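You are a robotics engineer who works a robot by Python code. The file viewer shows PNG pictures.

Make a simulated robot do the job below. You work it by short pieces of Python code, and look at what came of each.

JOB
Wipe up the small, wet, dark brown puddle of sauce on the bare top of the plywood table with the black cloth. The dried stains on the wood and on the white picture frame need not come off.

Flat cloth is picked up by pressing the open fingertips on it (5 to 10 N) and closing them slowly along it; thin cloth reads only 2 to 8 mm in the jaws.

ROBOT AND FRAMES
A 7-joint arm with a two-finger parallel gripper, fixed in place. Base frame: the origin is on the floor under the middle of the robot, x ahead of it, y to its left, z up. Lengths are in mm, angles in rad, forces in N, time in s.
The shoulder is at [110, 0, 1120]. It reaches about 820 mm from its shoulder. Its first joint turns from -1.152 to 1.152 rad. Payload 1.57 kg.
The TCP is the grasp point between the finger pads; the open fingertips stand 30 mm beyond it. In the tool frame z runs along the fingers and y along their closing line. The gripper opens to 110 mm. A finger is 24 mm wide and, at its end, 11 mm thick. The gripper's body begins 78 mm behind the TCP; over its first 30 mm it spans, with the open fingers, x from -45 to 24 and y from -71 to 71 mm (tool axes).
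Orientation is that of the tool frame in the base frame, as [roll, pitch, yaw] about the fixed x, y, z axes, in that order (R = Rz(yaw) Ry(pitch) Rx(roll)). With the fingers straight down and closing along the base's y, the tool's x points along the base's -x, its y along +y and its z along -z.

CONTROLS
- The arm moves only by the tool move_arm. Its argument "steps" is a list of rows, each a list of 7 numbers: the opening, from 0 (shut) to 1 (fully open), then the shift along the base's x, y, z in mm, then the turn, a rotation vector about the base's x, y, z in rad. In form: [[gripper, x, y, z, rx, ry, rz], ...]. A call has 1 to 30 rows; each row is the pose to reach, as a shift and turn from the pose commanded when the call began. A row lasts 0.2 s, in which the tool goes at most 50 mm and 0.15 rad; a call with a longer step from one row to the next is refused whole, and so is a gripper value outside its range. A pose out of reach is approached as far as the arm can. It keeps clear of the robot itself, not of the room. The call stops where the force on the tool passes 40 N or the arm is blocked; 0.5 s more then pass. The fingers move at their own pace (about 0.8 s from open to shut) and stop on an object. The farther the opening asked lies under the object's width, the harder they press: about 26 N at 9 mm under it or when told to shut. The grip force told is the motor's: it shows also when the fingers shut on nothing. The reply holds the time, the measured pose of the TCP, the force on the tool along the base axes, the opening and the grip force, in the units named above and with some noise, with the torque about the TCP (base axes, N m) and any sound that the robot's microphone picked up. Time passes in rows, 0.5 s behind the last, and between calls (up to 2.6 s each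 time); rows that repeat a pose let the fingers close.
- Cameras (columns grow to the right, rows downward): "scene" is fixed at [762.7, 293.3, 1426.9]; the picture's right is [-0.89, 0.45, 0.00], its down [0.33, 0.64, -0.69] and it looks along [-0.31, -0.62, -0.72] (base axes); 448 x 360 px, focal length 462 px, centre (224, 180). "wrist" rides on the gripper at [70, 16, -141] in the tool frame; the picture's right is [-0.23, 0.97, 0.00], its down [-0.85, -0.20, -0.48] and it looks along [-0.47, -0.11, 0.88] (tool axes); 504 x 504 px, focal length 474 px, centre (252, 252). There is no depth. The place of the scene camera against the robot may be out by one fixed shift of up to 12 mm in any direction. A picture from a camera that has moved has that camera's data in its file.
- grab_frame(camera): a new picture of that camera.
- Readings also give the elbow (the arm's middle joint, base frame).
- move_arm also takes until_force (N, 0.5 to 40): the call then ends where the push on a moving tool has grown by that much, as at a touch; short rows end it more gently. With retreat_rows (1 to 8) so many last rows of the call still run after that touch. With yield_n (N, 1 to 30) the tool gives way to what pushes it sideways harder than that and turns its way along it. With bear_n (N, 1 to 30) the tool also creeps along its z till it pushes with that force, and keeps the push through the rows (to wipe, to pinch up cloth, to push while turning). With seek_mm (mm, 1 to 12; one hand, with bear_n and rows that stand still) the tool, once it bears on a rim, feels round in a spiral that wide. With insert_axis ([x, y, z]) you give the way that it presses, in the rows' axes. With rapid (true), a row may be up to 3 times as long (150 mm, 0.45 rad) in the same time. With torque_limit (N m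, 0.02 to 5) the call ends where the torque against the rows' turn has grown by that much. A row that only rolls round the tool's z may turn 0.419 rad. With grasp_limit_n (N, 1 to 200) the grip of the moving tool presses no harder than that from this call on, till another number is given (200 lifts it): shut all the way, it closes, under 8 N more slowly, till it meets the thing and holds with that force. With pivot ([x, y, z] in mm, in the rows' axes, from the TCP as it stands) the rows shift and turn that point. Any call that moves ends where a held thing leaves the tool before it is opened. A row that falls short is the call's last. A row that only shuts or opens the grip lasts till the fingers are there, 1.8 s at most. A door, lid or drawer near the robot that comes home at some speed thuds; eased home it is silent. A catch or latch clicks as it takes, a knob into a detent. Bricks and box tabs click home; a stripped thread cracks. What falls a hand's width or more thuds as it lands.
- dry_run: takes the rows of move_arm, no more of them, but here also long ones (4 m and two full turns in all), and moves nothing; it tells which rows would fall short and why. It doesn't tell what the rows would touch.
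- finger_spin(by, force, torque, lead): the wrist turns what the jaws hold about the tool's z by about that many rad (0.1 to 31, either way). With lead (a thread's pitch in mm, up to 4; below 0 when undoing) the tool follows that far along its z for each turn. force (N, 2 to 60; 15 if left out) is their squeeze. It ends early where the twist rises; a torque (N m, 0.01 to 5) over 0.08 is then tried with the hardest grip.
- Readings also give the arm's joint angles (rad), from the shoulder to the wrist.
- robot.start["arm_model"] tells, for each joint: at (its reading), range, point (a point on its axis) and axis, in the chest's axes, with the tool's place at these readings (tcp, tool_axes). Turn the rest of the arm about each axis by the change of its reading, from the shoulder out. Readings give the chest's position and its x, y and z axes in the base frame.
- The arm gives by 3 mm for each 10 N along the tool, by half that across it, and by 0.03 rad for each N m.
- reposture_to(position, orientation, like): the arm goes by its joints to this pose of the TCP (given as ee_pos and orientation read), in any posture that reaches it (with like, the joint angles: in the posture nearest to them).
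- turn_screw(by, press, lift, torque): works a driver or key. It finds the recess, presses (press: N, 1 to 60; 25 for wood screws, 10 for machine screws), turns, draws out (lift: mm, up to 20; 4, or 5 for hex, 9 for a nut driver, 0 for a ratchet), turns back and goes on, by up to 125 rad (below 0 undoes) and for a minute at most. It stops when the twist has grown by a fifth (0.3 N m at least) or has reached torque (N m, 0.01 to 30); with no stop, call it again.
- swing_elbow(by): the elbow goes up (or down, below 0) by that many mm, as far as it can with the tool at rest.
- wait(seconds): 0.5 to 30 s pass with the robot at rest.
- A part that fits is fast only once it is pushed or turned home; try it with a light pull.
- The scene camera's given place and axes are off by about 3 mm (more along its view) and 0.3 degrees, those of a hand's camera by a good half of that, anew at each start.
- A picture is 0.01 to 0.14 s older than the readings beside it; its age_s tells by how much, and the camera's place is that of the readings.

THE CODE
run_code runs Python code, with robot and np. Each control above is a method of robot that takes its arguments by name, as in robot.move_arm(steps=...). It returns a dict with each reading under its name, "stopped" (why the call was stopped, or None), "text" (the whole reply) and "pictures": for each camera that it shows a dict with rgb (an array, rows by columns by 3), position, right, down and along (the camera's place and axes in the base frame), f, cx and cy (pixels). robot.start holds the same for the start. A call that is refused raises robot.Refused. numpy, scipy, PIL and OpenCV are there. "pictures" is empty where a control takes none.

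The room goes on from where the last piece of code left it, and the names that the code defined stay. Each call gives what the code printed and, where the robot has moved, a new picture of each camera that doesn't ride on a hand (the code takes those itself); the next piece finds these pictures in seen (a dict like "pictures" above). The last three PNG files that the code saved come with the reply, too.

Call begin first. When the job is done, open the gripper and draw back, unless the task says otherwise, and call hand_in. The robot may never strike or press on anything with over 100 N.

Request:
begin()

```text
The code runs in /workdir/runs/start0.
time_s: 0.0
ee_pos: [343.1, -253.7, 1057.4]
orientation: [-3.141, 0.0, 3.141]
ft_force: [-0.5, 0.1, -0.5]
wrist_torque: [0.02, -0.03, 0.02]
width: 109.9
gripper_force: 0.1
joint angles: [0.689, 0.337, -0.003, 1.927, 0.002, 0.88, -0.695]
elbow: [216.7, -88.4, 1428.7]
chest position: [111.4, -0.7, 1120.8]
chest axes: [[1.0, -0.0002, 0.0], [0.0002, 1.0, 0.0], [0.0, 0.0, 1.0]]
at 0 s; pictures: scene
```

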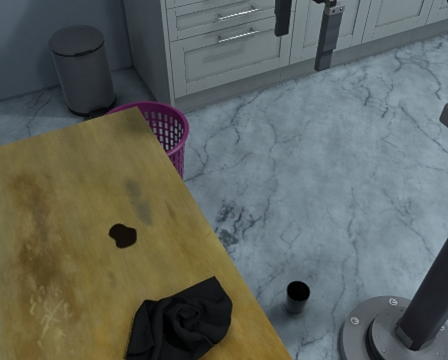

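```python
from PIL import Image
import cv2
print({k:v for k,v in robot.start.items() if k not in('pictures','text')})
def save(p,name,s=2):
    im=Image.fromarray(p['rgb']); im=im.resize((im.width*s,im.height*s),Image.LANCZOS); im.save(name)
r=robot.grab_frame(camera='wrist'); print(r.keys()); print(r['text'])
w0=r['pictures']['wrist']; save(w0,'w.png')
s0=robot.grab_frame(camera='scene')['pictures']['scene']; save(s0,'s.png',3)
print({k:v for k,v in w0.items() if k!='rgb'});print({k:v for k,v in s0.items() if k!='rgb'})
```

```text
{'stopped': None, 'time_s': 0.0, 'ee_pos': [343.1, -253.7, 1057.4], 'orientation': [-3.141, 0.0, 3.141], 'ft_force': [-0.5, 0.1, -0.5], 'wrist_torque': [0.02, -0.03, 0.02], 'width': 109.9, 'gripper_force': 0.1, 'joint angles': [0.689, 0.337, -0.003, 1.927, 0.002, 0.88, -0.695], 'elbow': [216.7, -88.4, 1428.7], 'chest position': [111.4, -0.7, 1120.8], 'chest axes': [[1.0, -0.0002, 0.0], [0.0002, 1.0, 0.0], [0.0, 0.0, 1.0]], 'arm_model': {'at': [0.68975, 0.33615, -0.00436, 1.92615, 0.00175, 0.87912, -0.69499], 'range': [[-1.11701, 1.11701], [-1.46608, 2.05949], [-2.56563, 2.56563], [0.03491, 2.56563], [-2.86234, 2.86234], [-2.00713, 2.00713], [-3.00197, 3.00197]], 'point': [[0.0, 0.0, -114.0], [0.0, 0.0, 0.0], [25.7, -21.2, 95.3], [105.1, -86.9, 308.7], [164.5, -136.3, 279.7], [232.8, -253.6, 174.1], [232.8, -253.6, 110.1]], 'axis': [[0.0, 0.0, -1.0], [0.6364, 0.7714, 0.0], [0.2544, -0.2099, 0.944], [0.6395, 0.7688, -0.0014], [0.5916, -0.4933, -0.6377], [0.6404, 0.768, 0.0], [0.0001, -0.0001, -1.0]], 'slides': [False, False, False, False, False, False, False], 'tcp': [232.8, -253.7, -62.9], 'tool_axes': [[-1.0, 0.0001, -0.0001], [0.0001, 1.0, -0.0001], [0.0001, -0.0001, -1.0]]}}
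dict_keys(['stopped', 'text', 'taken', 'pictures'])
taken
{'position': array([ 273.6, -237.8, 1198.6]), 'right': array([2.263e-01, 9.741e-01, 5.000e-04]), 'down': array([ 0.8554, -0.1991,  0.4781]), 'along': array([ 0.4658, -0.1077, -0.8784]), 'f': 474.3, 'cx': 252.0, 'cy': 252.0, 'age_s': 0.036}
{'position': array([ 762.7,  293.3, 1426.9]), 'right': array([-0.8922,  0.4516,  0.    ]), 'down': array([ 0.3259,  0.6438, -0.6924]), 'along': array([-0.3127, -0.6177, -0.7216]), 'f': 462.4, 'cx': 224.0, 'cy': 180.0, 'age_s': 0.023}
at 0 s; pictures: w.png, s.png
```

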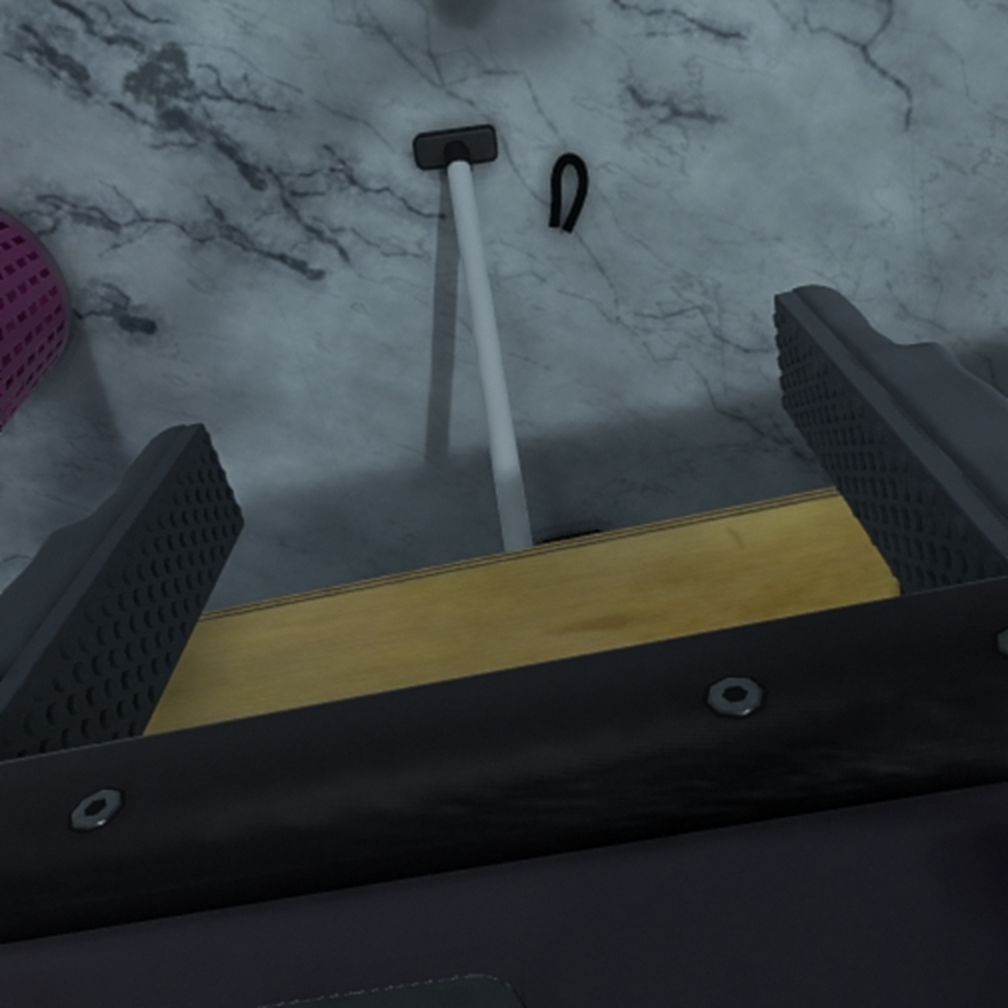

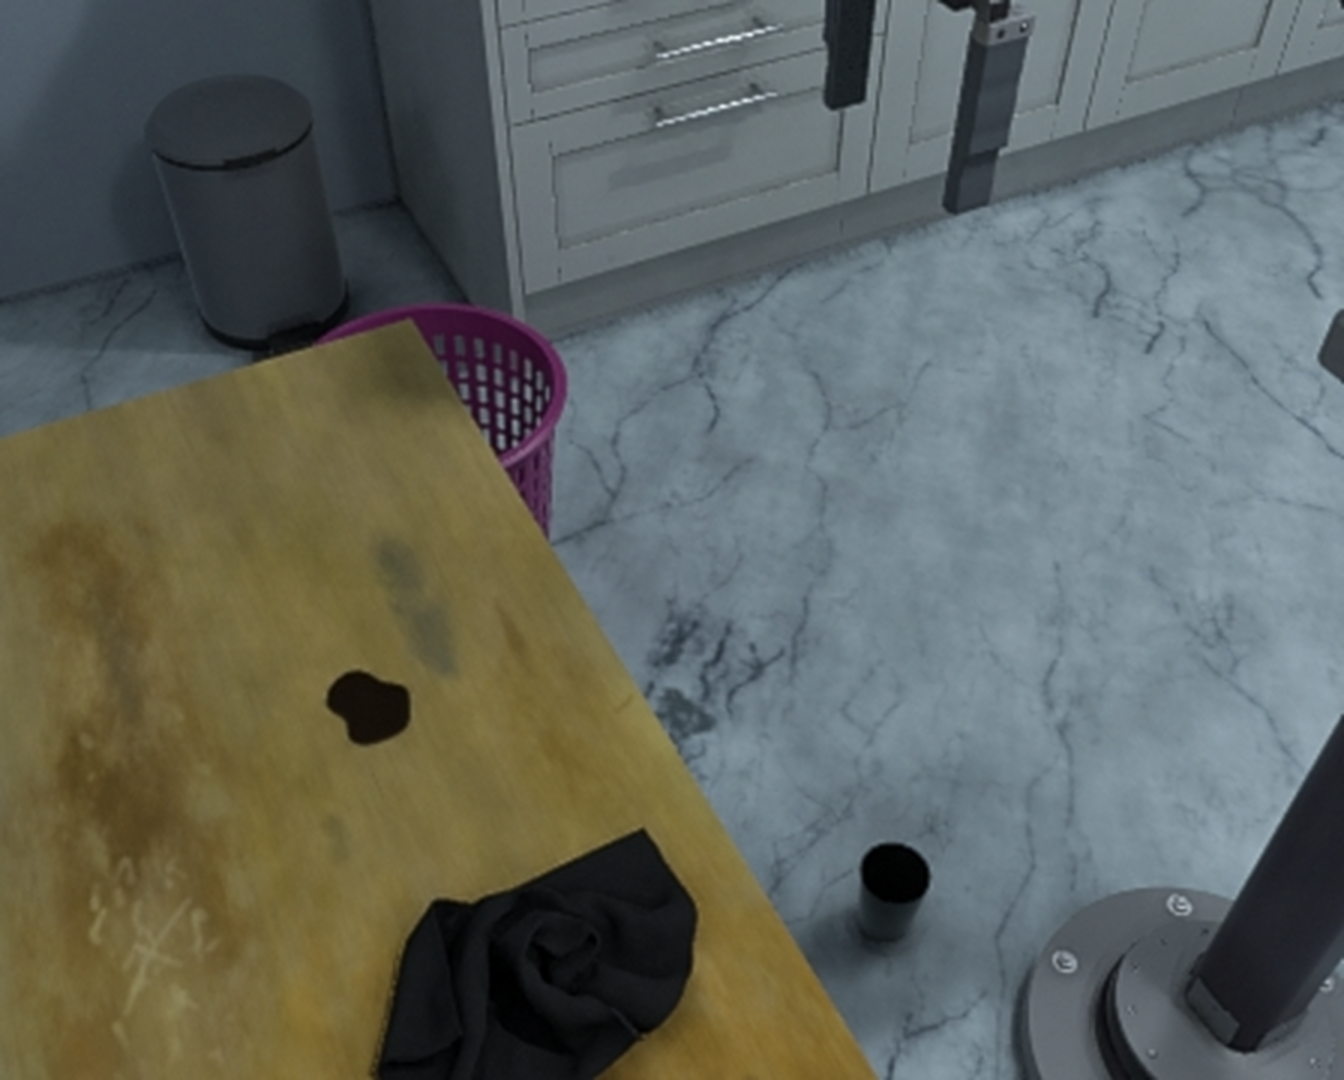

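```python
def ray(p,u,v):
    d=np.array(p['along'])+np.array(p['right'])*(u-p['cx'])/p['f']+np.array(p['down'])*(v-p['cy'])/p['f']
    return np.array(p['position'],float),d/np.linalg.norm(d)
def tri(*obs):
    A=np.zeros((3,3));b=np.zeros(3);rs=[]
    for p,u,v in obs:
        o,d=ray(p,u,v);M=np.eye(3)-np.outer(d,d);A+=M;b+=M@o;rs.append((M,o))
    x=np.linalg.solve(A,b);return x.round(1),[round(float(np.linalg.norm(M@(x-o))),1) for M,o in rs]
def onz(p,u,v,z):
    o,d=ray(p,u,v);return (o+d*(z-o[2])/d[2]).round(1)
def proj(p,X):
    q=np.array(X)-p['position'];z=q@p['along'];return np.array([p['cx']+p['f']*(q@p['right'])/z,p['cy']+p['f']*(q@p['down'])/z])
print(tri((s0,625/3,703/3),(w0,737/2,540/2)))
print(tri((s0,513/3,632/3),(w0,595/2,625/2)))
for z in (750,800,850):
    print(z,onz(s0,123,236,z),onz(s0,186,317,z+20),onz(s0,137,107,z),onz(s0,292,359,z))
```

```text
(array([ 558.7, -173.5,  755.1]), [0.5, 0.5])
(array([ 597.6, -258.4,  753.1]), [1.4, 1.4])
750 [ 696.9 -243.2  750. ] [661.5 -35.6 770. ] [ 545.7 -595.9  750. ] [545.4  86.7 750. ]
800 [ 701.7 -203.6  800. ] [669.2 -10.6 820. ] [ 561.7 -530.2  800. ] [561.4 102.  800. ]
850 [ 706.6 -163.9  850. ] [676.9  14.4 870. ] [ 577.8 -464.5  850. ] [577.5 117.2 850. ]
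at 0 s; pictures: none, as the robot has not moved
```

```python
from scipy.spatial.transform import Rotation as Rot
cur={'p':np.array([343.1,-253.7,1057.4]),'R':Rot.from_euler('xyz',[-np.pi,0,np.pi]),'g':1.0}
R0=cur['R']
def show(r):
    print({k:r.get(k) for k in ('stopped','time_s','ee_pos','orientation','ft_force','wrist_torque','width','gripper_force','joint angles','elbow')})
def rows_to(dp,rv=(0,0,0),g=None,step=30,rstep=0.1,n=None):
    dp=np.array(dp,float);rv=np.array(rv,float)
    if n is None:n=int(max(1,np.ceil(np.linalg.norm(dp)/step),np.ceil(np.linalg.norm(rv)/rstep)))
    g=cur['g'] if g is None else g
    return [[g,*(dp*(i+1)/n),*(rv*(i+1)/n)] for i in range(n)]
def mv(rows,**k):
    global last
    r=robot.move_arm(steps=[[float(x) for x in q] for q in rows],**k);last=r
    cur['p']=np.array(r['ee_pos']);cur['R']=Rot.from_euler('xyz',r['orientation']);cur['g']=rows[-1][0]
    print(r['text'].replace('\n',' | '));return r
def goto(p,R=None,g=None,step=30,**k):
    rv=(0,0,0) if R is None else (R*cur['R'].inv()).as_rotvec()
    return mv(rows_to(np.array(p)-cur['p'],rv,g,step),**k)
def wr(name='w.png',s=2):
    p=robot.grab_frame(camera='wrist')['pictures']['wrist'];save(p,name,s);return p
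def sc(name='s.png',s=3):
    p=robot.grab_frame(camera='scene')['pictures']['scene'];save(p,name,s);return p
goto([590,-110,1080],R0)
w1=wr()
```

```text
time_s: 2.5 | ee_pos: [590.3, -111.5, 1079.6] | orientation: [-3.138, -0.003, 3.141] | ft_force: [0.4, -0.9, -0.5] | wrist_torque: [0.02, 0.0, -0.03] | width: 109.9 | gripper_force: 0.0 | joint angles: [0.19, 0.742, 0.124, 1.08, -0.087, 1.328, -0.079] | elbow: [353.9, -44.7, 1349.1] | joints allow a turn about the tool's z of: [3.491, -3.491] | chest position: [111.4, -0.7, 1120.8] | chest axes: [[1.0, 0.0, 0.0], [0.0, 1.0, 0.0], [0.0, 0.0, 1.0]]
at 3 s; pictures: scene, w.png
```

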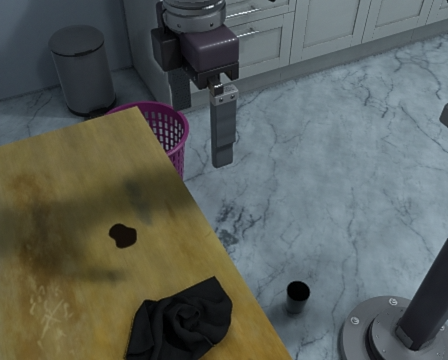

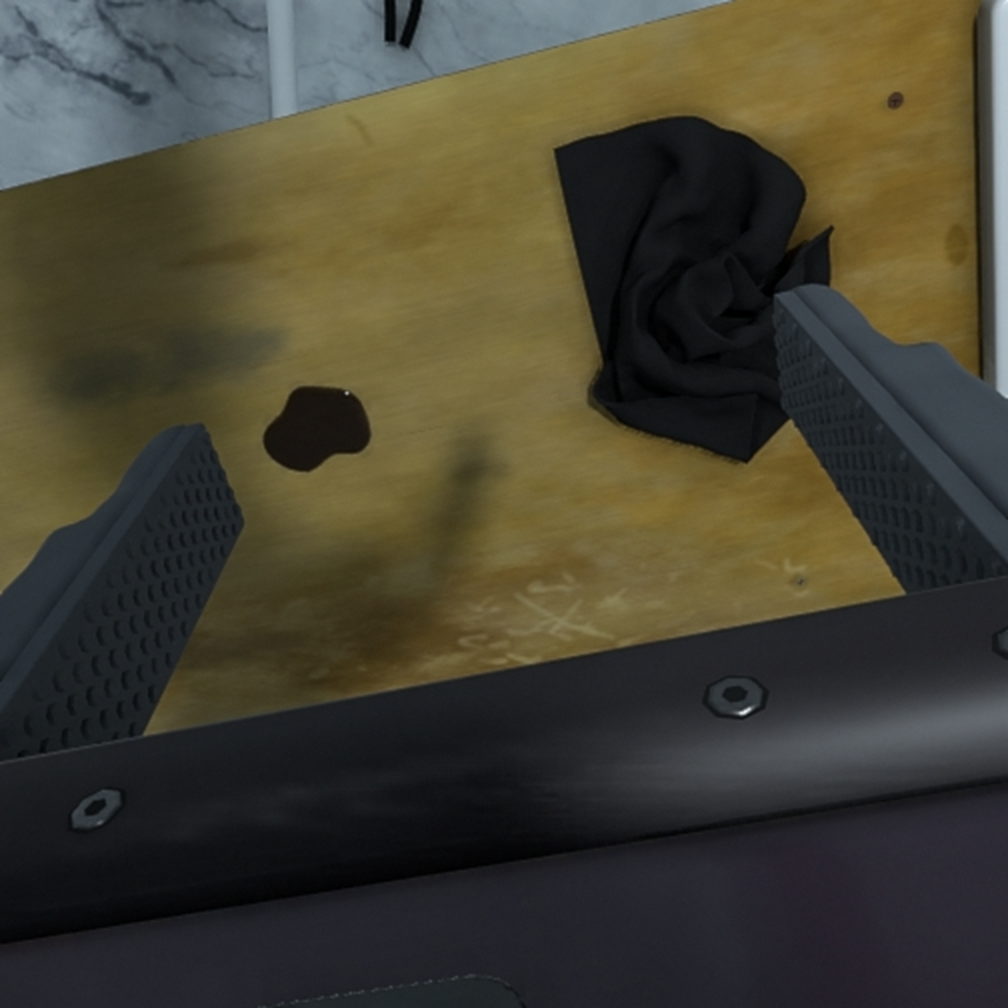

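```python
print(tri((s0,123,235.5),(w1,317/2,427/2)))
print(tri((s0,643/3,829/3),(w1,555/2,150/2)))
print(tri((s0,625/3,703/3),(w0,737/2,540/2),(w1,360/2,128/2)))
goto([640,-30,1000],R0)
w2=wr()
def bright(p,name,box=None,s=3,gam=0.5):
    a=p['rgb'].astype(float)/255
    if box is not None:a=a[box[1]:box[3],box[0]:box[2]]
    a=(np.clip(a*1.5,0,1)**gam*255).astype(np.uint8)
    im=Image.fromarray(a);im.resize((im.width*s,im.height*s),Image.LANCZOS).save(name)
bright(w2,'wb.png',s=2)
```

```text
(array([ 697.3, -239.1,  756.7]), [0.2, 0.2])
(array([588.6, -87.3, 758.9]), [0.4, 0.4])
(array([ 559.2, -173.3,  755.1]), [0.8, 0.6, 0.8])
time_s: 4.2 | ee_pos: [639.2, -26.6, 1000.7] | orientation: [3.141, -0.001, 3.141] | ft_force: [-0.1, -0.3, 0.7] | wrist_torque: [-0.02, 0.01, 0.04] | width: 109.9 | gripper_force: 0.1 | joint angles: [0.014, 0.946, 0.124, 0.984, -0.108, 1.218, 0.098] | elbow: [397.6, -0.0, 1294.1] | joints allow a turn about the tool's z of: [3.316, -3.491] | chest position: [111.4, -0.7, 1120.8] | chest axes: [[1.0, 0.0, 0.0], [0.0, 1.0, 0.0], [0.0, 0.0, 1.0]]
at 4 s; pictures: scene, w.png, wb.png
```

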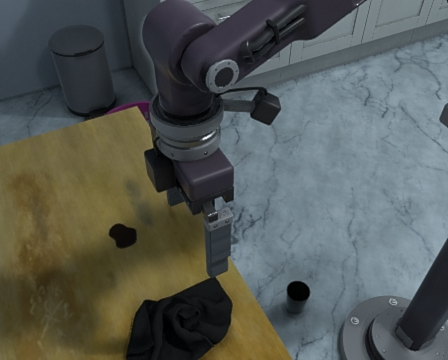

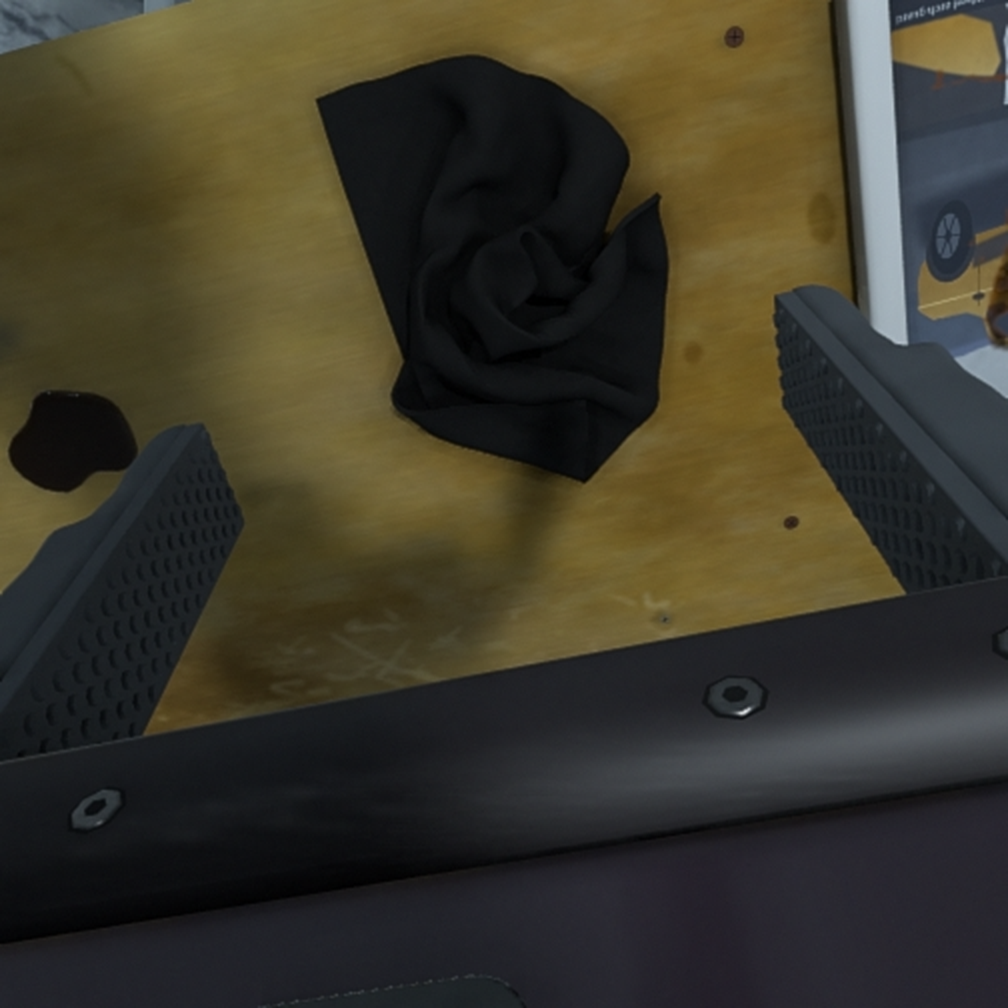

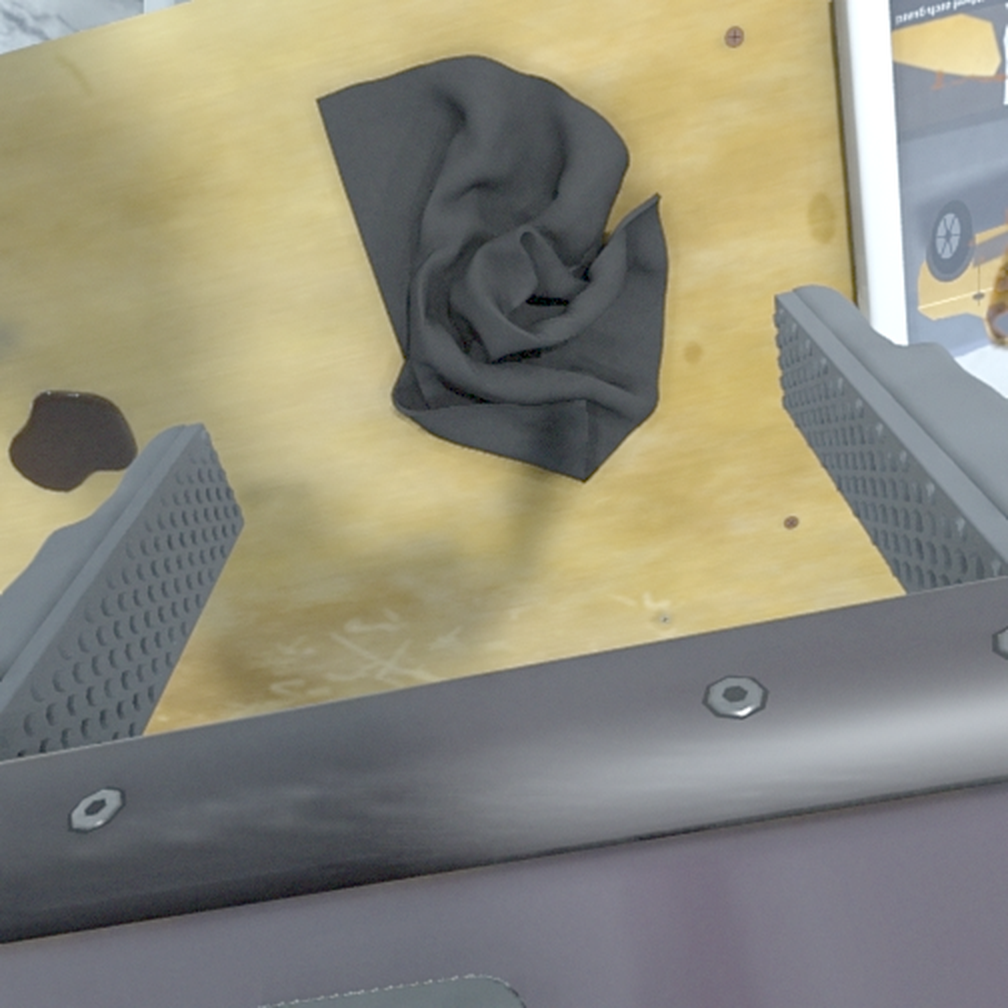

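```python
ZT=755.5
def ortho(p,name=None,z=ZT,x0=520,x1=860,y0=-400,y1=180,s=2,gam=None,grid=True):
    # picture: up = +x, left = +y
    xs=x1-np.arange(int((x1-x0)*s))/s; ys=y1-np.arange(int((y1-y0)*s))/s
    X,Y=np.meshgrid(xs,ys,indexing='ij');Q=np.stack([X,Y,np.full_like(X,z)],-1)-p['position']
    d=Q@p['along'];u=p['cx']+p['f']*(Q@p['right'])/d;v=p['cy']+p['f']*(Q@p['down'])/d
    a=cv2.remap(p['rgb'],(u-.5).astype('f4'),(v-.5).astype('f4'),cv2.INTER_CUBIC)
    if gam:a=(np.clip(a/255*1.5,0,1)**gam*255).astype(np.uint8)
    a=np.ascontiguousarray(a)
    if grid:
        for x in range(int(np.ceil(x0/50))*50,x1,50):
            r=int((x1-x)*s);cv2.putText(a,str(x),(2,r),0,.45,(255,0,0),1)
            for y in range(int(np.ceil(y0/50))*50,y1,50):
                c=int((y1-y)*s);cv2.drawMarker(a,(c,r),(255,0,0),0,6)
        for y in range(int(np.ceil(y0/50))*50,y1,50):cv2.putText(a,str(y),(int((y1-y)*s)-10,12),0,.45,(255,0,0),1)
    if name:Image.fromarray(a).save(name)
    return a
ortho(w2,'o2.png',gam=.5);ortho(w1,'o1.png',gam=.5)
print(tri((w1,730/2,256/2),(w2,527/2,229/2)))
print(tri((w1,690/2,358/2),(w2,492/2,360/2)))
print(tri((w1,832/2,227/2),(w2,660/2,195/2)))
print(tri((w1,748/2,462/2),(w2,585/2,482/2)))
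print(tri((w1,895/2,100/2),(w2,734/2,37/2)))
bright(s0,'sb.png',(110,260,250,360),s=7)
```

```text
(array([647.3, -20. , 788.9]), [0.3, 0.3])
(array([692.8, -44.1, 787.6]), [1.0, 1.0])
(array([650.5,  31.3, 769.4]), [0.5, 0.5])
(array([764.8, -19.5, 767.6]), [0.5, 0.5])
(array([605.2,  69.2, 747.7]), [0.7, 0.7])
at 4 s; pictures: o2.png, o1.png, sb.png
```

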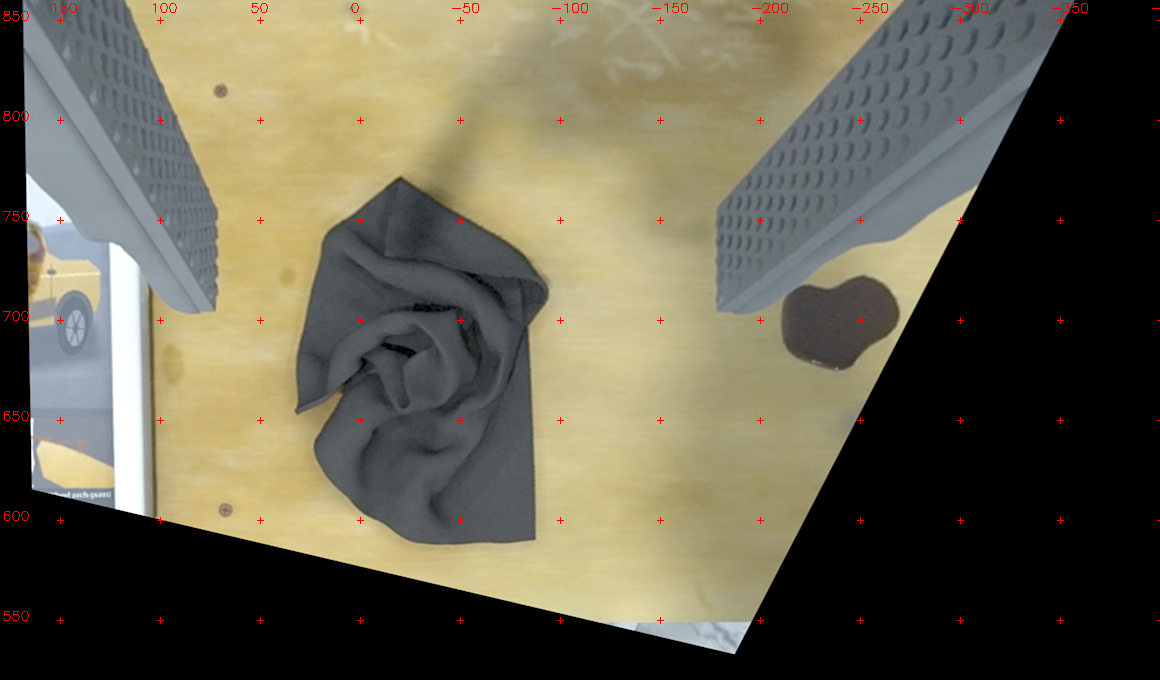

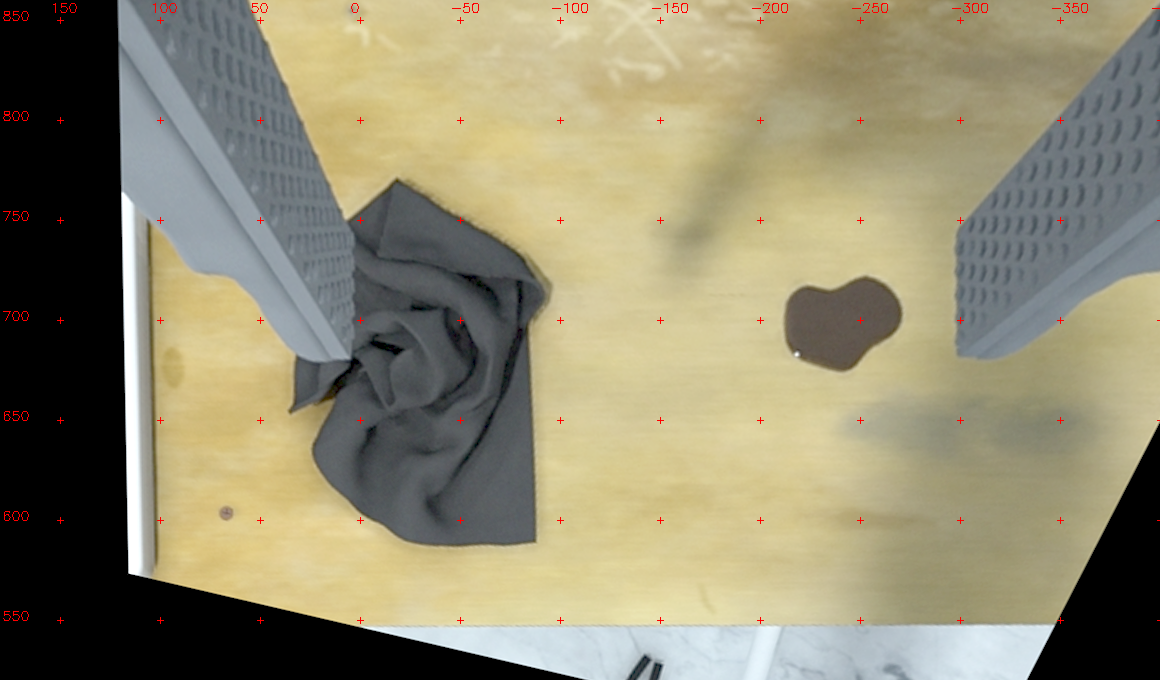

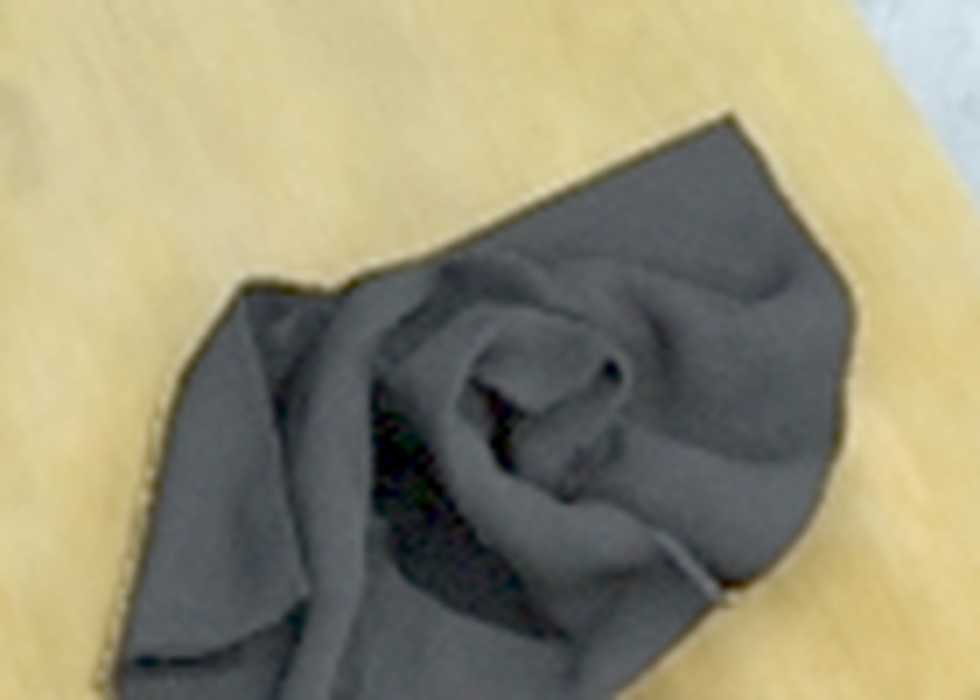

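```python
goto([674,-30,880],R0,g=0.75)
goto([674,-30,835],R0,g=0.75,step=15)
w3=wr();bright(w3,'w.png',s=2);s=sc()
```

```text
time_s: 5.6 | ee_pos: [674.0, -31.9, 878.7] | orientation: [3.137, -0.001, 3.14] | ft_force: [-0.5, -0.3, -0.2] | wrist_torque: [0.0, -0.04, 0.01] | width: 82.9 | gripper_force: 0.1 | joint angles: [0.021, 1.264, 0.147, 0.759, -0.152, 1.126, 0.089] | elbow: [440.9, -3.5, 1194.0] | joints allow a turn about the tool's z of: [3.142, -3.491] | chest position: [111.4, -0.7, 1120.8] | chest axes: [[1.0, 0.0, 0.0], [0.0, 1.0, 0.0], [0.0, 0.0, 1.0]]
time_s: 6.5 | ee_pos: [674.4, -30.1, 833.1] | orientation: [-3.14, 0.009, -3.141] | ft_force: [-0.3, -0.1, -0.4] | wrist_torque: [0.01, 0.0, 0.0] | width: 82.9 | gripper_force: 0.1 | joint angles: [0.014, 1.342, 0.136, 0.763, -0.155, 1.037, 0.094] | elbow: [444.7, -0.9, 1170.5] | joints allow a turn about the tool's z of: [3.142, -3.491] | chest position: [111.4, -0.7, 1120.8] | chest axes: [[1.0, 0.0, 0.0], [0.0, 1.0, 0.0], [0.0, 0.0, 1.0]]
at 7 s; pictures: scene, w.png, s.png
```

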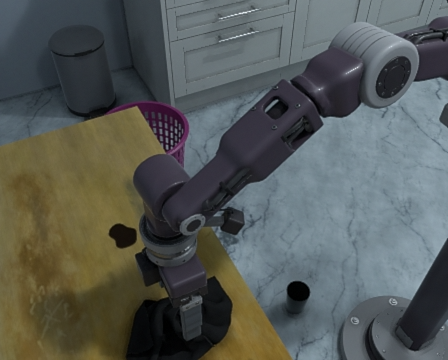

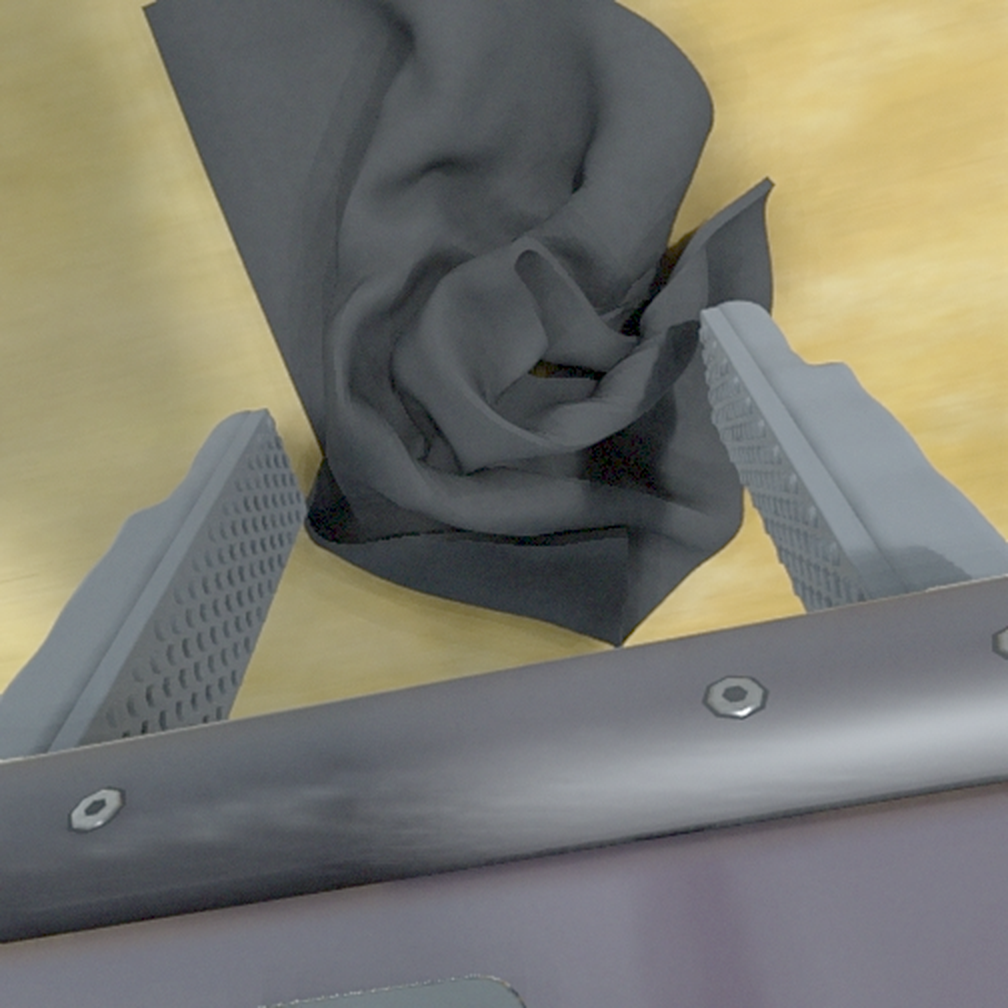

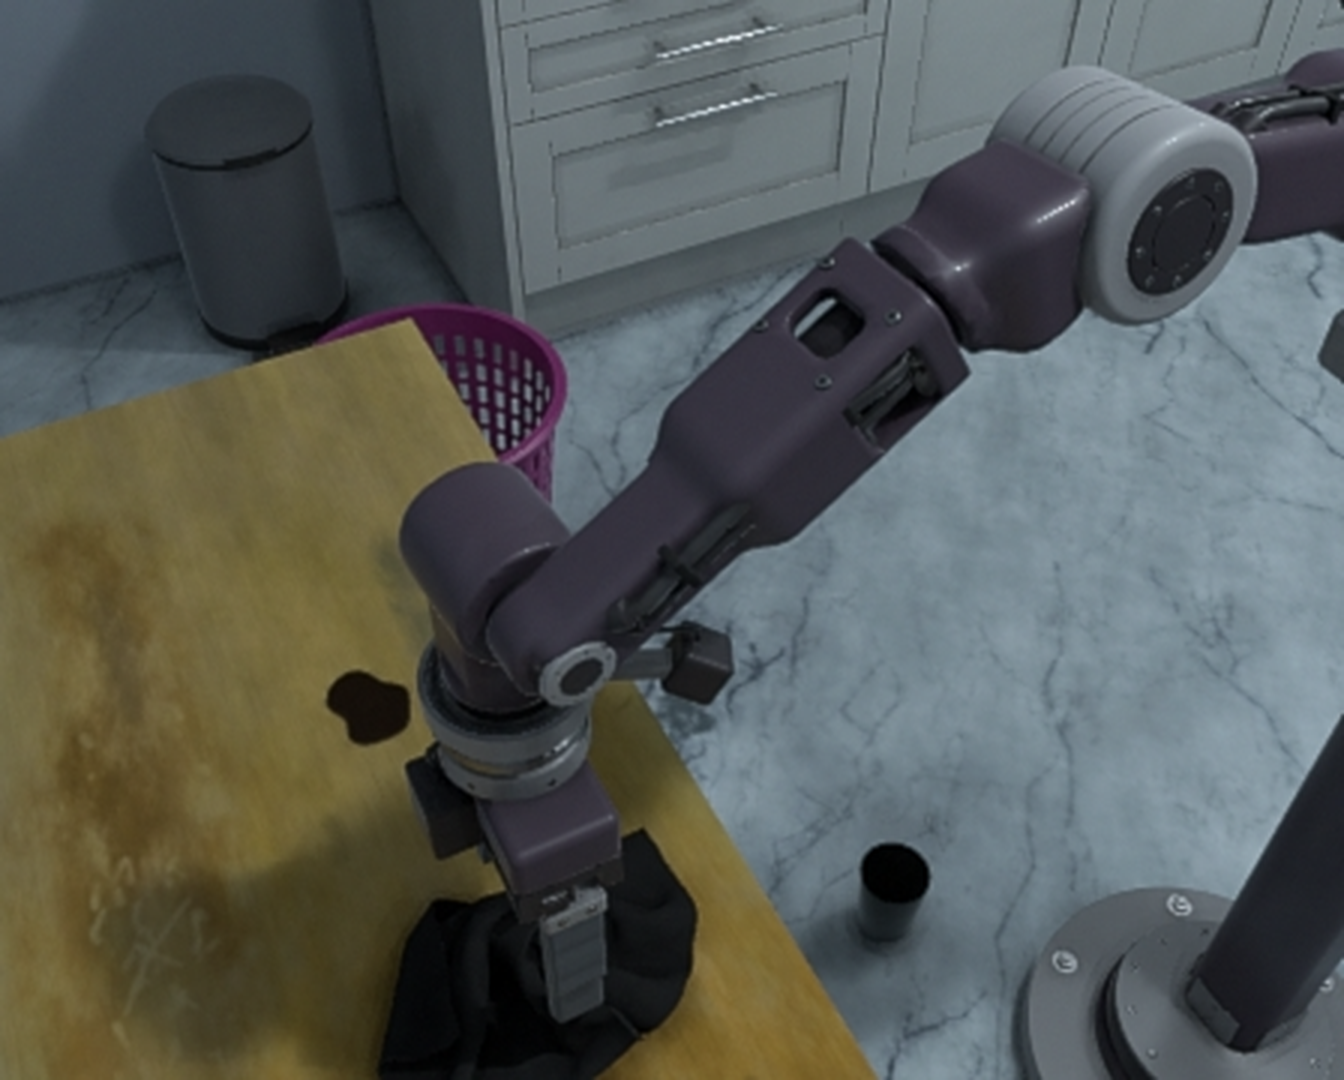

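```python
def Rlean(t,az):  # fingers lean outward by t toward azimuth az
    return Rot.from_euler('z',az)*Rot.from_euler('y',-t)*R0
for t in (0.35,0.5,0.6):
  for tip in ([698,-240,760],[740,-290,760],[700,-320,760]):
    R=Rlean(t,-0.39);p=np.array(tip)-R.apply([0,0,30])
    d=robot.dry_run(steps=[[.75,*map(float,p-cur['p']),*map(float,(R*cur['R'].inv()).as_rotvec())]])
    print(t,tip,d['text'][:300])
r=mv(rows_to([0,0,-55],step=4),until_force=5)
w4=wr();bright(w4,'w.png',s=2)
```

```text
0.35 [698, -240, 760] every row is in reach
0.35 [740, -290, 760] would fall short: row 1 (row 1: the arm is stretched; short by 56.0 mm and 0.105 rad; no clear posture reaches the last pose from here; it does with the tool turned by [-0.192, -0.489, 0.0] rad about the base axes)
0.35 [700, -320, 760] every row is in reach
0.5 [698, -240, 760] every row is in reach
0.5 [740, -290, 760] every row is in reach
0.5 [700, -320, 760] every row is in reach
0.6 [698, -240, 760] every row is in reach
0.6 [740, -290, 760] every row is in reach
0.6 [700, -320, 760] every row is in reach
time_s: 10.1 | ee_pos: [673.4, -30.5, 784.3] | orientation: [-3.136, 0.006, 3.14] | ft_force: [0.2, 0.5, 3.7] | wrist_torque: [-0.09, 0.01, -0.02] | width: 82.2 | gripper_force: 0.1 | joint angles: [0.01, 1.471, 0.147, 0.66, -0.178, 1.012, 0.099] | elbow: [444.7, 2.4, 1130.5] | joints allow a turn about the tool's z of: [3.142, -3.491] | chest position: [111.3, -0.7, 1120.8] | chest axes: [[1.0, 0.0, 0.0001], [0.0, 1.0, 0.0], [-0.0001, 0.0, 1.0]] | stopped in row 14: the force on the tool changed by as much as was asked; the commanded pose now lies on the row's line, as far along as the tool got
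at 10 s; pictures: scene, w.png
```

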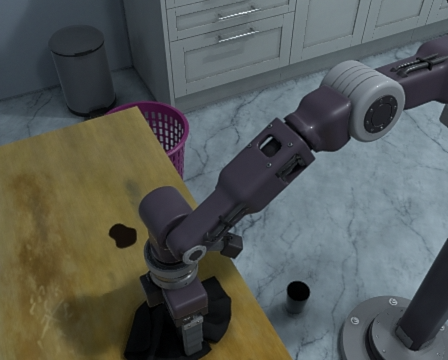

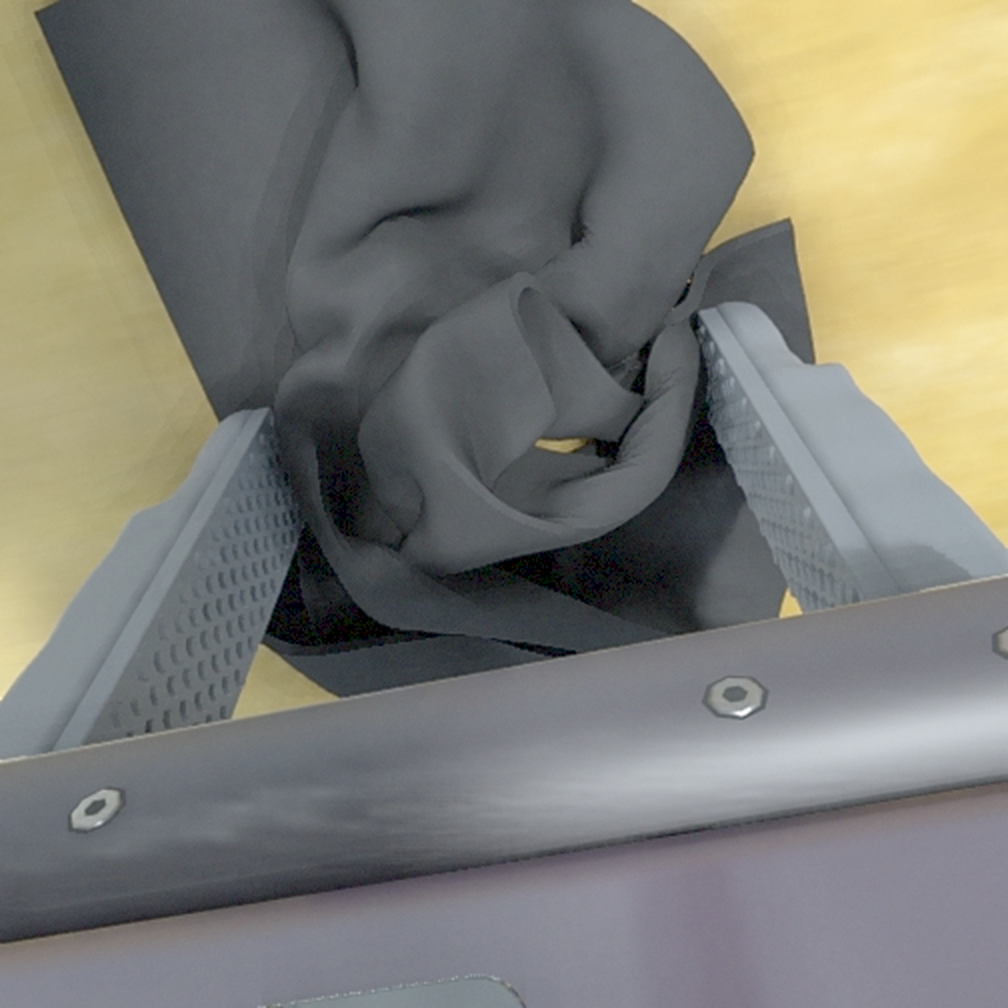

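```python
gs=list(np.linspace(0.72,0,16))+[0,0,0]
r=mv([[g,0,0,0,0,0,0] for g in gs],bear_n=5)
w5=wr();bright(w5,'w.png',s=2)
```

```text
time_s: 22.3 | ee_pos: [673.1, -30.4, 784.1] | orientation: [-3.135, 0.004, 3.14] | ft_force: [0.9, -0.7, 2.9] | mean force: [0.1, -0.71, 4.98] | wrist_torque: [-0.1, -0.07, -0.04] | width: 10.8 | gripper_force: 24.6 | joint angles: [0.01, 1.475, 0.148, 0.653, -0.18, 1.018, 0.101] | elbow: [446.5, 0.0, 1126.6] | joints allow a turn about the tool's z of: [3.142, -3.491] | chest position: [111.4, -0.7, 1120.8] | chest axes: [[1.0, 0.0, 0.0], [0.0, 1.0, 0.0], [0.0, 0.0, 1.0]]
at 22 s; pictures: scene, w.png
```

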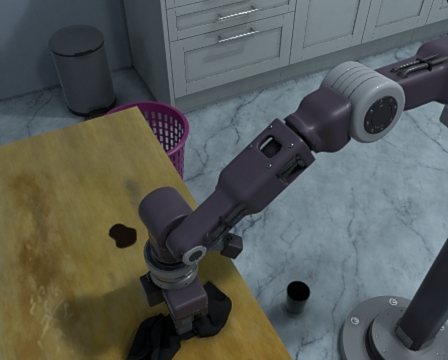

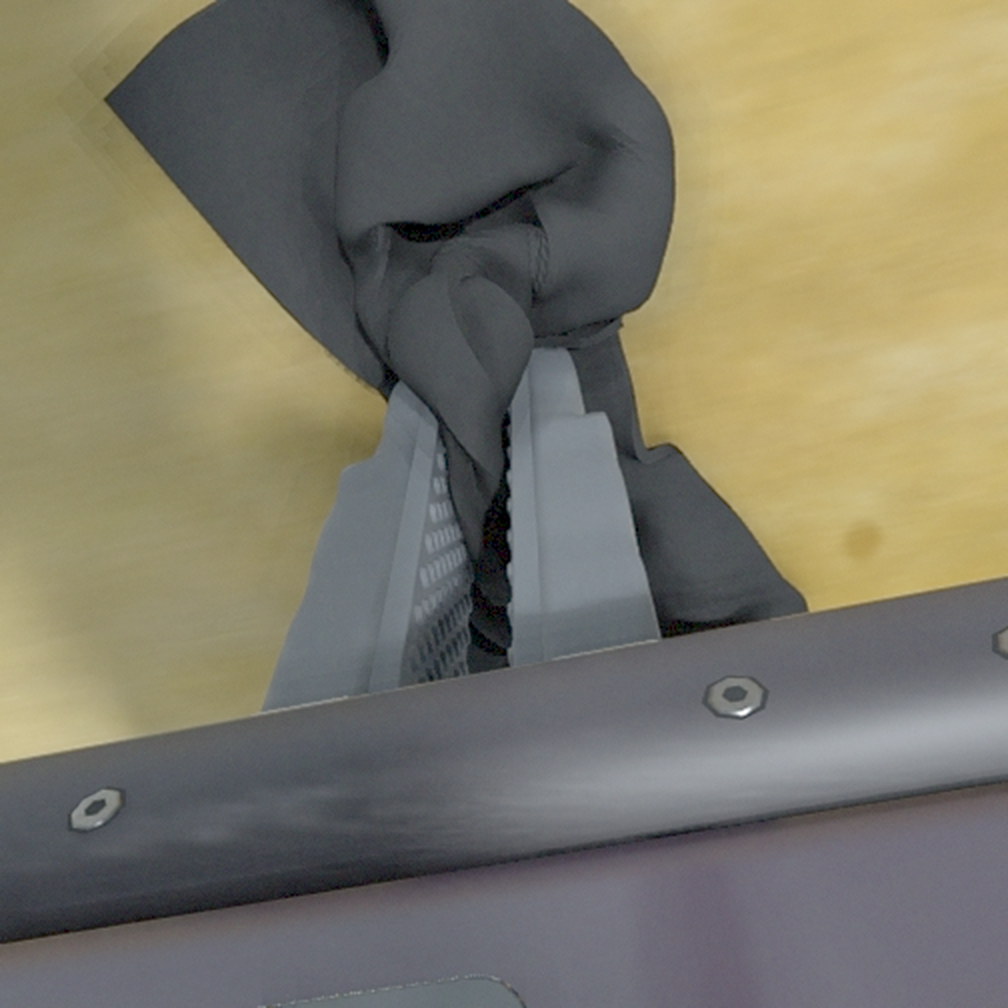

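```python
r=mv(rows_to([0,0,30],step=6)+[[0,0,0,30+15*i,0,0,0] for i in range(1,9)])
w6=wr();bright(w6,'w.png',s=2);s=sc();bright(s,'s.png',(80,160,300,360),s=5)
```

```text
time_s: 25.2 | ee_pos: [672.0, -31.6, 933.5] | orientation: [-3.138, 0.002, 3.14] | ft_force: [0.3, -0.5, -0.7] | wrist_torque: [-0.01, 0.01, -0.02] | width: 10.7 | gripper_force: 23.9 | joint angles: [0.017, 1.171, 0.15, 0.744, -0.15, 1.234, 0.093] | elbow: [430.1, -0.7, 1223.3] | joints allow a turn about the tool's z of: [3.142, -3.491] | chest position: [111.4, -0.7, 1120.8] | chest axes: [[1.0, 0.0, 0.0], [0.0, 1.0, 0.0], [0.0, 0.0, 1.0]]
at 26 s; pictures: scene, w.png, s.png
```

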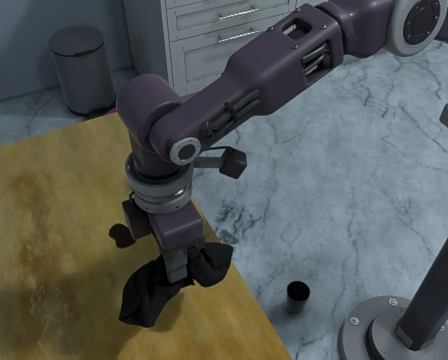

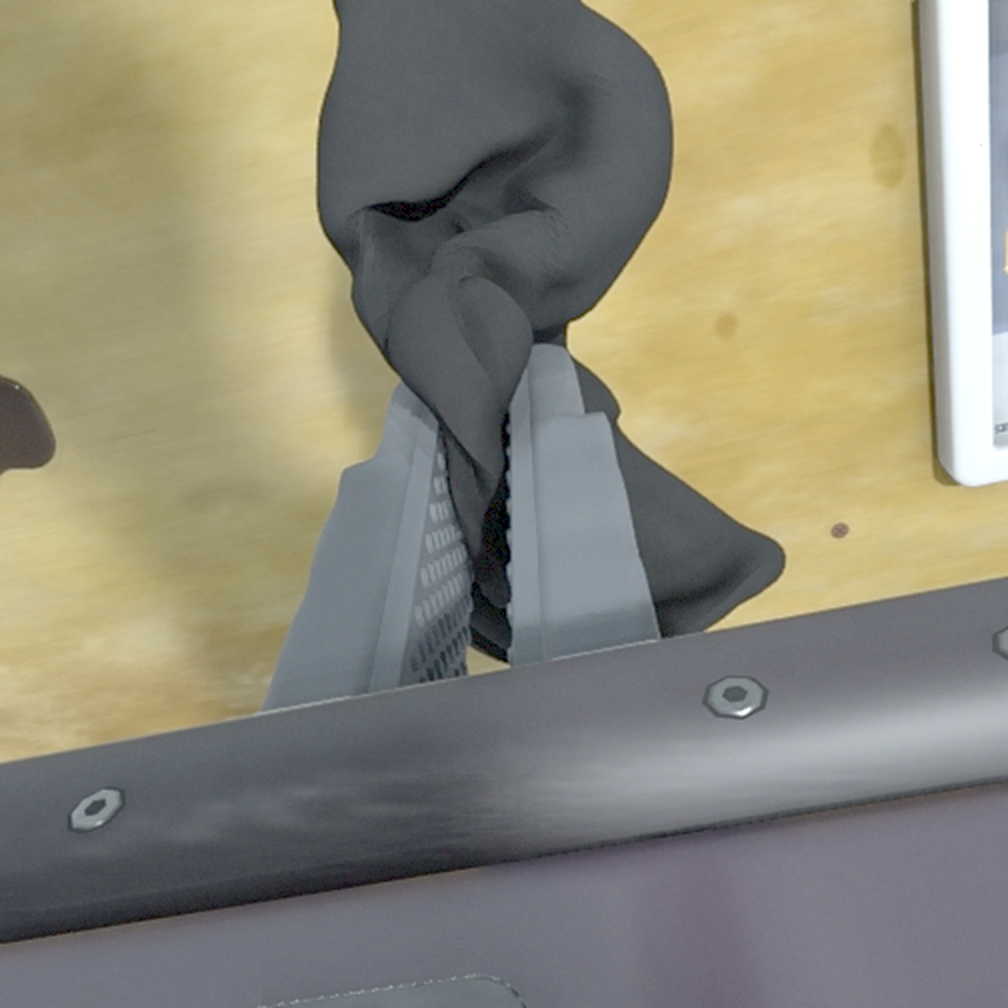

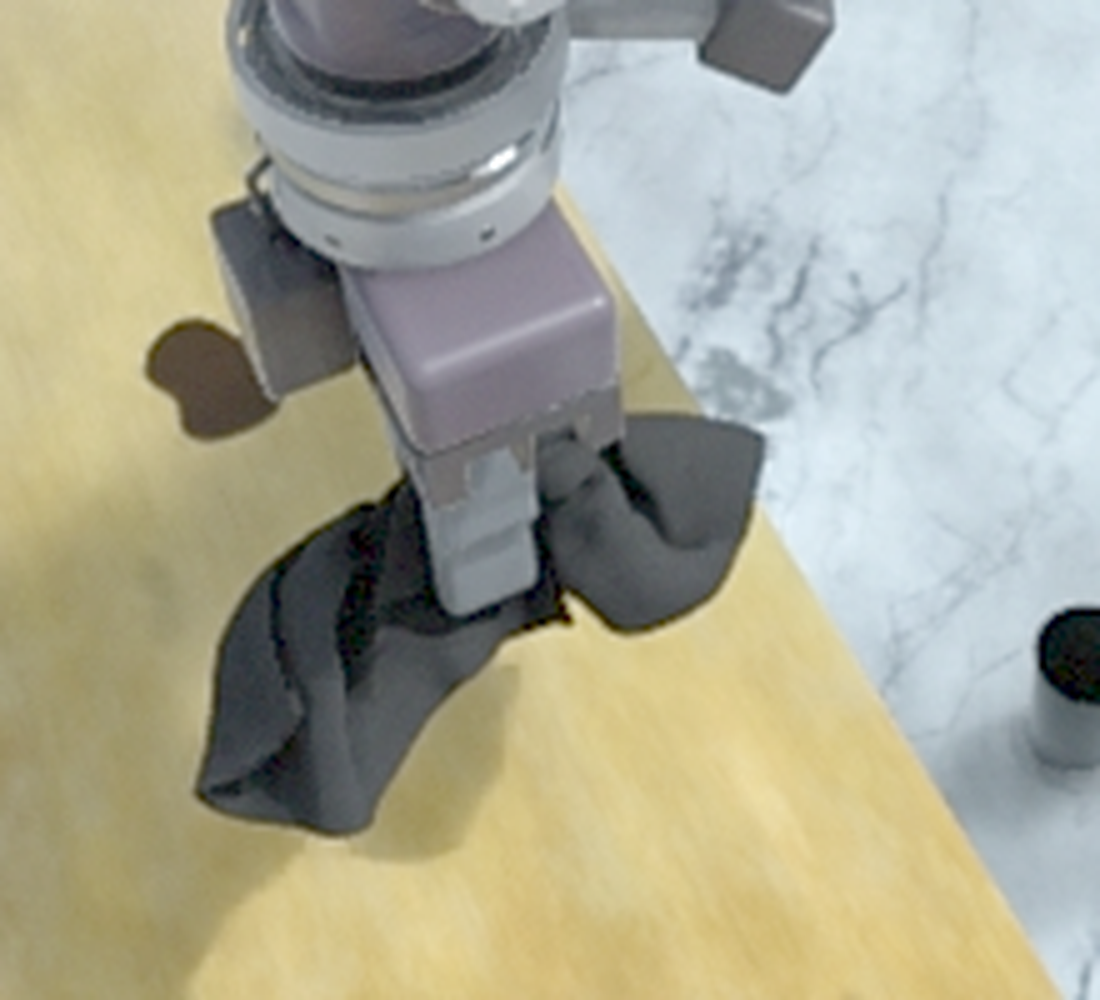

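```python
RW=Rlean(0.5,-0.35)
EDGE=np.array([12,0,30.])
def tcp_for(e,R=None):
    R=RW if R is None else R
    return np.array(e,float)-R.apply(EDGE)
def edge():return (cur['p']+cur['R'].apply(EDGE)).round(1)
goto(tcp_for([715,-120,890]),RW,step=15);print(edge())
s=sc();bright(s,'s0.png',(50,160,270,360),s=5)
goto(tcp_for([715,-120,790]),RW,step=15);print(edge())
r=mv(rows_to([0,0,-42],step=3),until_force=5);print(edge())
w7=wr();bright(w7,'w.png',s=2);s=sc();bright(s,'s.png',(50,160,270,360),s=5)
```

```text
time_s: 27.6 | ee_pos: [711.3, -116.6, 922.5] | orientation: [3.138, 0.501, 2.797] | ft_force: [0.2, -0.4, -0.4] | wrist_torque: [-0.03, 0.0, 0.03] | width: 9.9 | gripper_force: 22.9 | joint angles: [-0.017, 1.037, -0.162, 1.295, -0.019, 0.333, 0.33] | elbow: [414.7, 1.5, 1268.5] | joints allow a turn about the tool's z of: [3.316, -4.363] | chest position: [111.4, -0.7, 1120.8] | chest axes: [[1.0, 0.0, 0.0], [0.0, 1.0, 0.0], [0.0, 0.0, 1.0]]
[ 715.  -117.8  890.4]
time_s: 30.3 | ee_pos: [713.1, -119.6, 820.4] | orientation: [3.14, 0.5, 2.791] | ft_force: [-0.3, 0.6, 0.4] | wrist_torque: [-0.01, 0.0, 0.08] | width: 9.9 | gripper_force: 22.4 | joint angles: [-0.017, 1.267, -0.175, 1.229, 0.0, 0.178, 0.356] | elbow: [441.1, -2.1, 1192.3] | joints allow a turn about the tool's z of: [3.316, -5.585] | chest position: [111.4, -0.7, 1120.8] | chest axes: [[1.0, 0.0, 0.0], [0.0, 1.0, 0.0], [0.0, 0.0, 1.0]]
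[ 716.7 -120.9  788.3]
time_s: 33.5 | ee_pos: [713.0, -119.0, 788.7] | orientation: [3.14, 0.5, 2.791] | ft_force: [0.5, -0.4, 2.7] | wrist_torque: [-0.03, 0.03, 0.04] | width: 9.9 | gripper_force: 22.7 | joint angles: [-0.017, 1.347, -0.178, 1.171, 0.0, 0.155, 0.368] | elbow: [444.5, 1.7, 1168.0] | joints allow a turn about the tool's z of: [3.316, -5.585] | chest position: [111.3, -0.7, 1120.8] | chest axes: [[1.0, 0.0, 0.0001], [0.0, 1.0, 0.0], [-0.0001, 0.0, 1.0]] | stopped in row 13: the force on the tool changed by as much as was asked; the commanded pose now lies on the row's line, as far along as the tool got
[ 716.6 -120.3  756.6]
at 34 s; pictures: scene, s0.png, w.png, s.png
```

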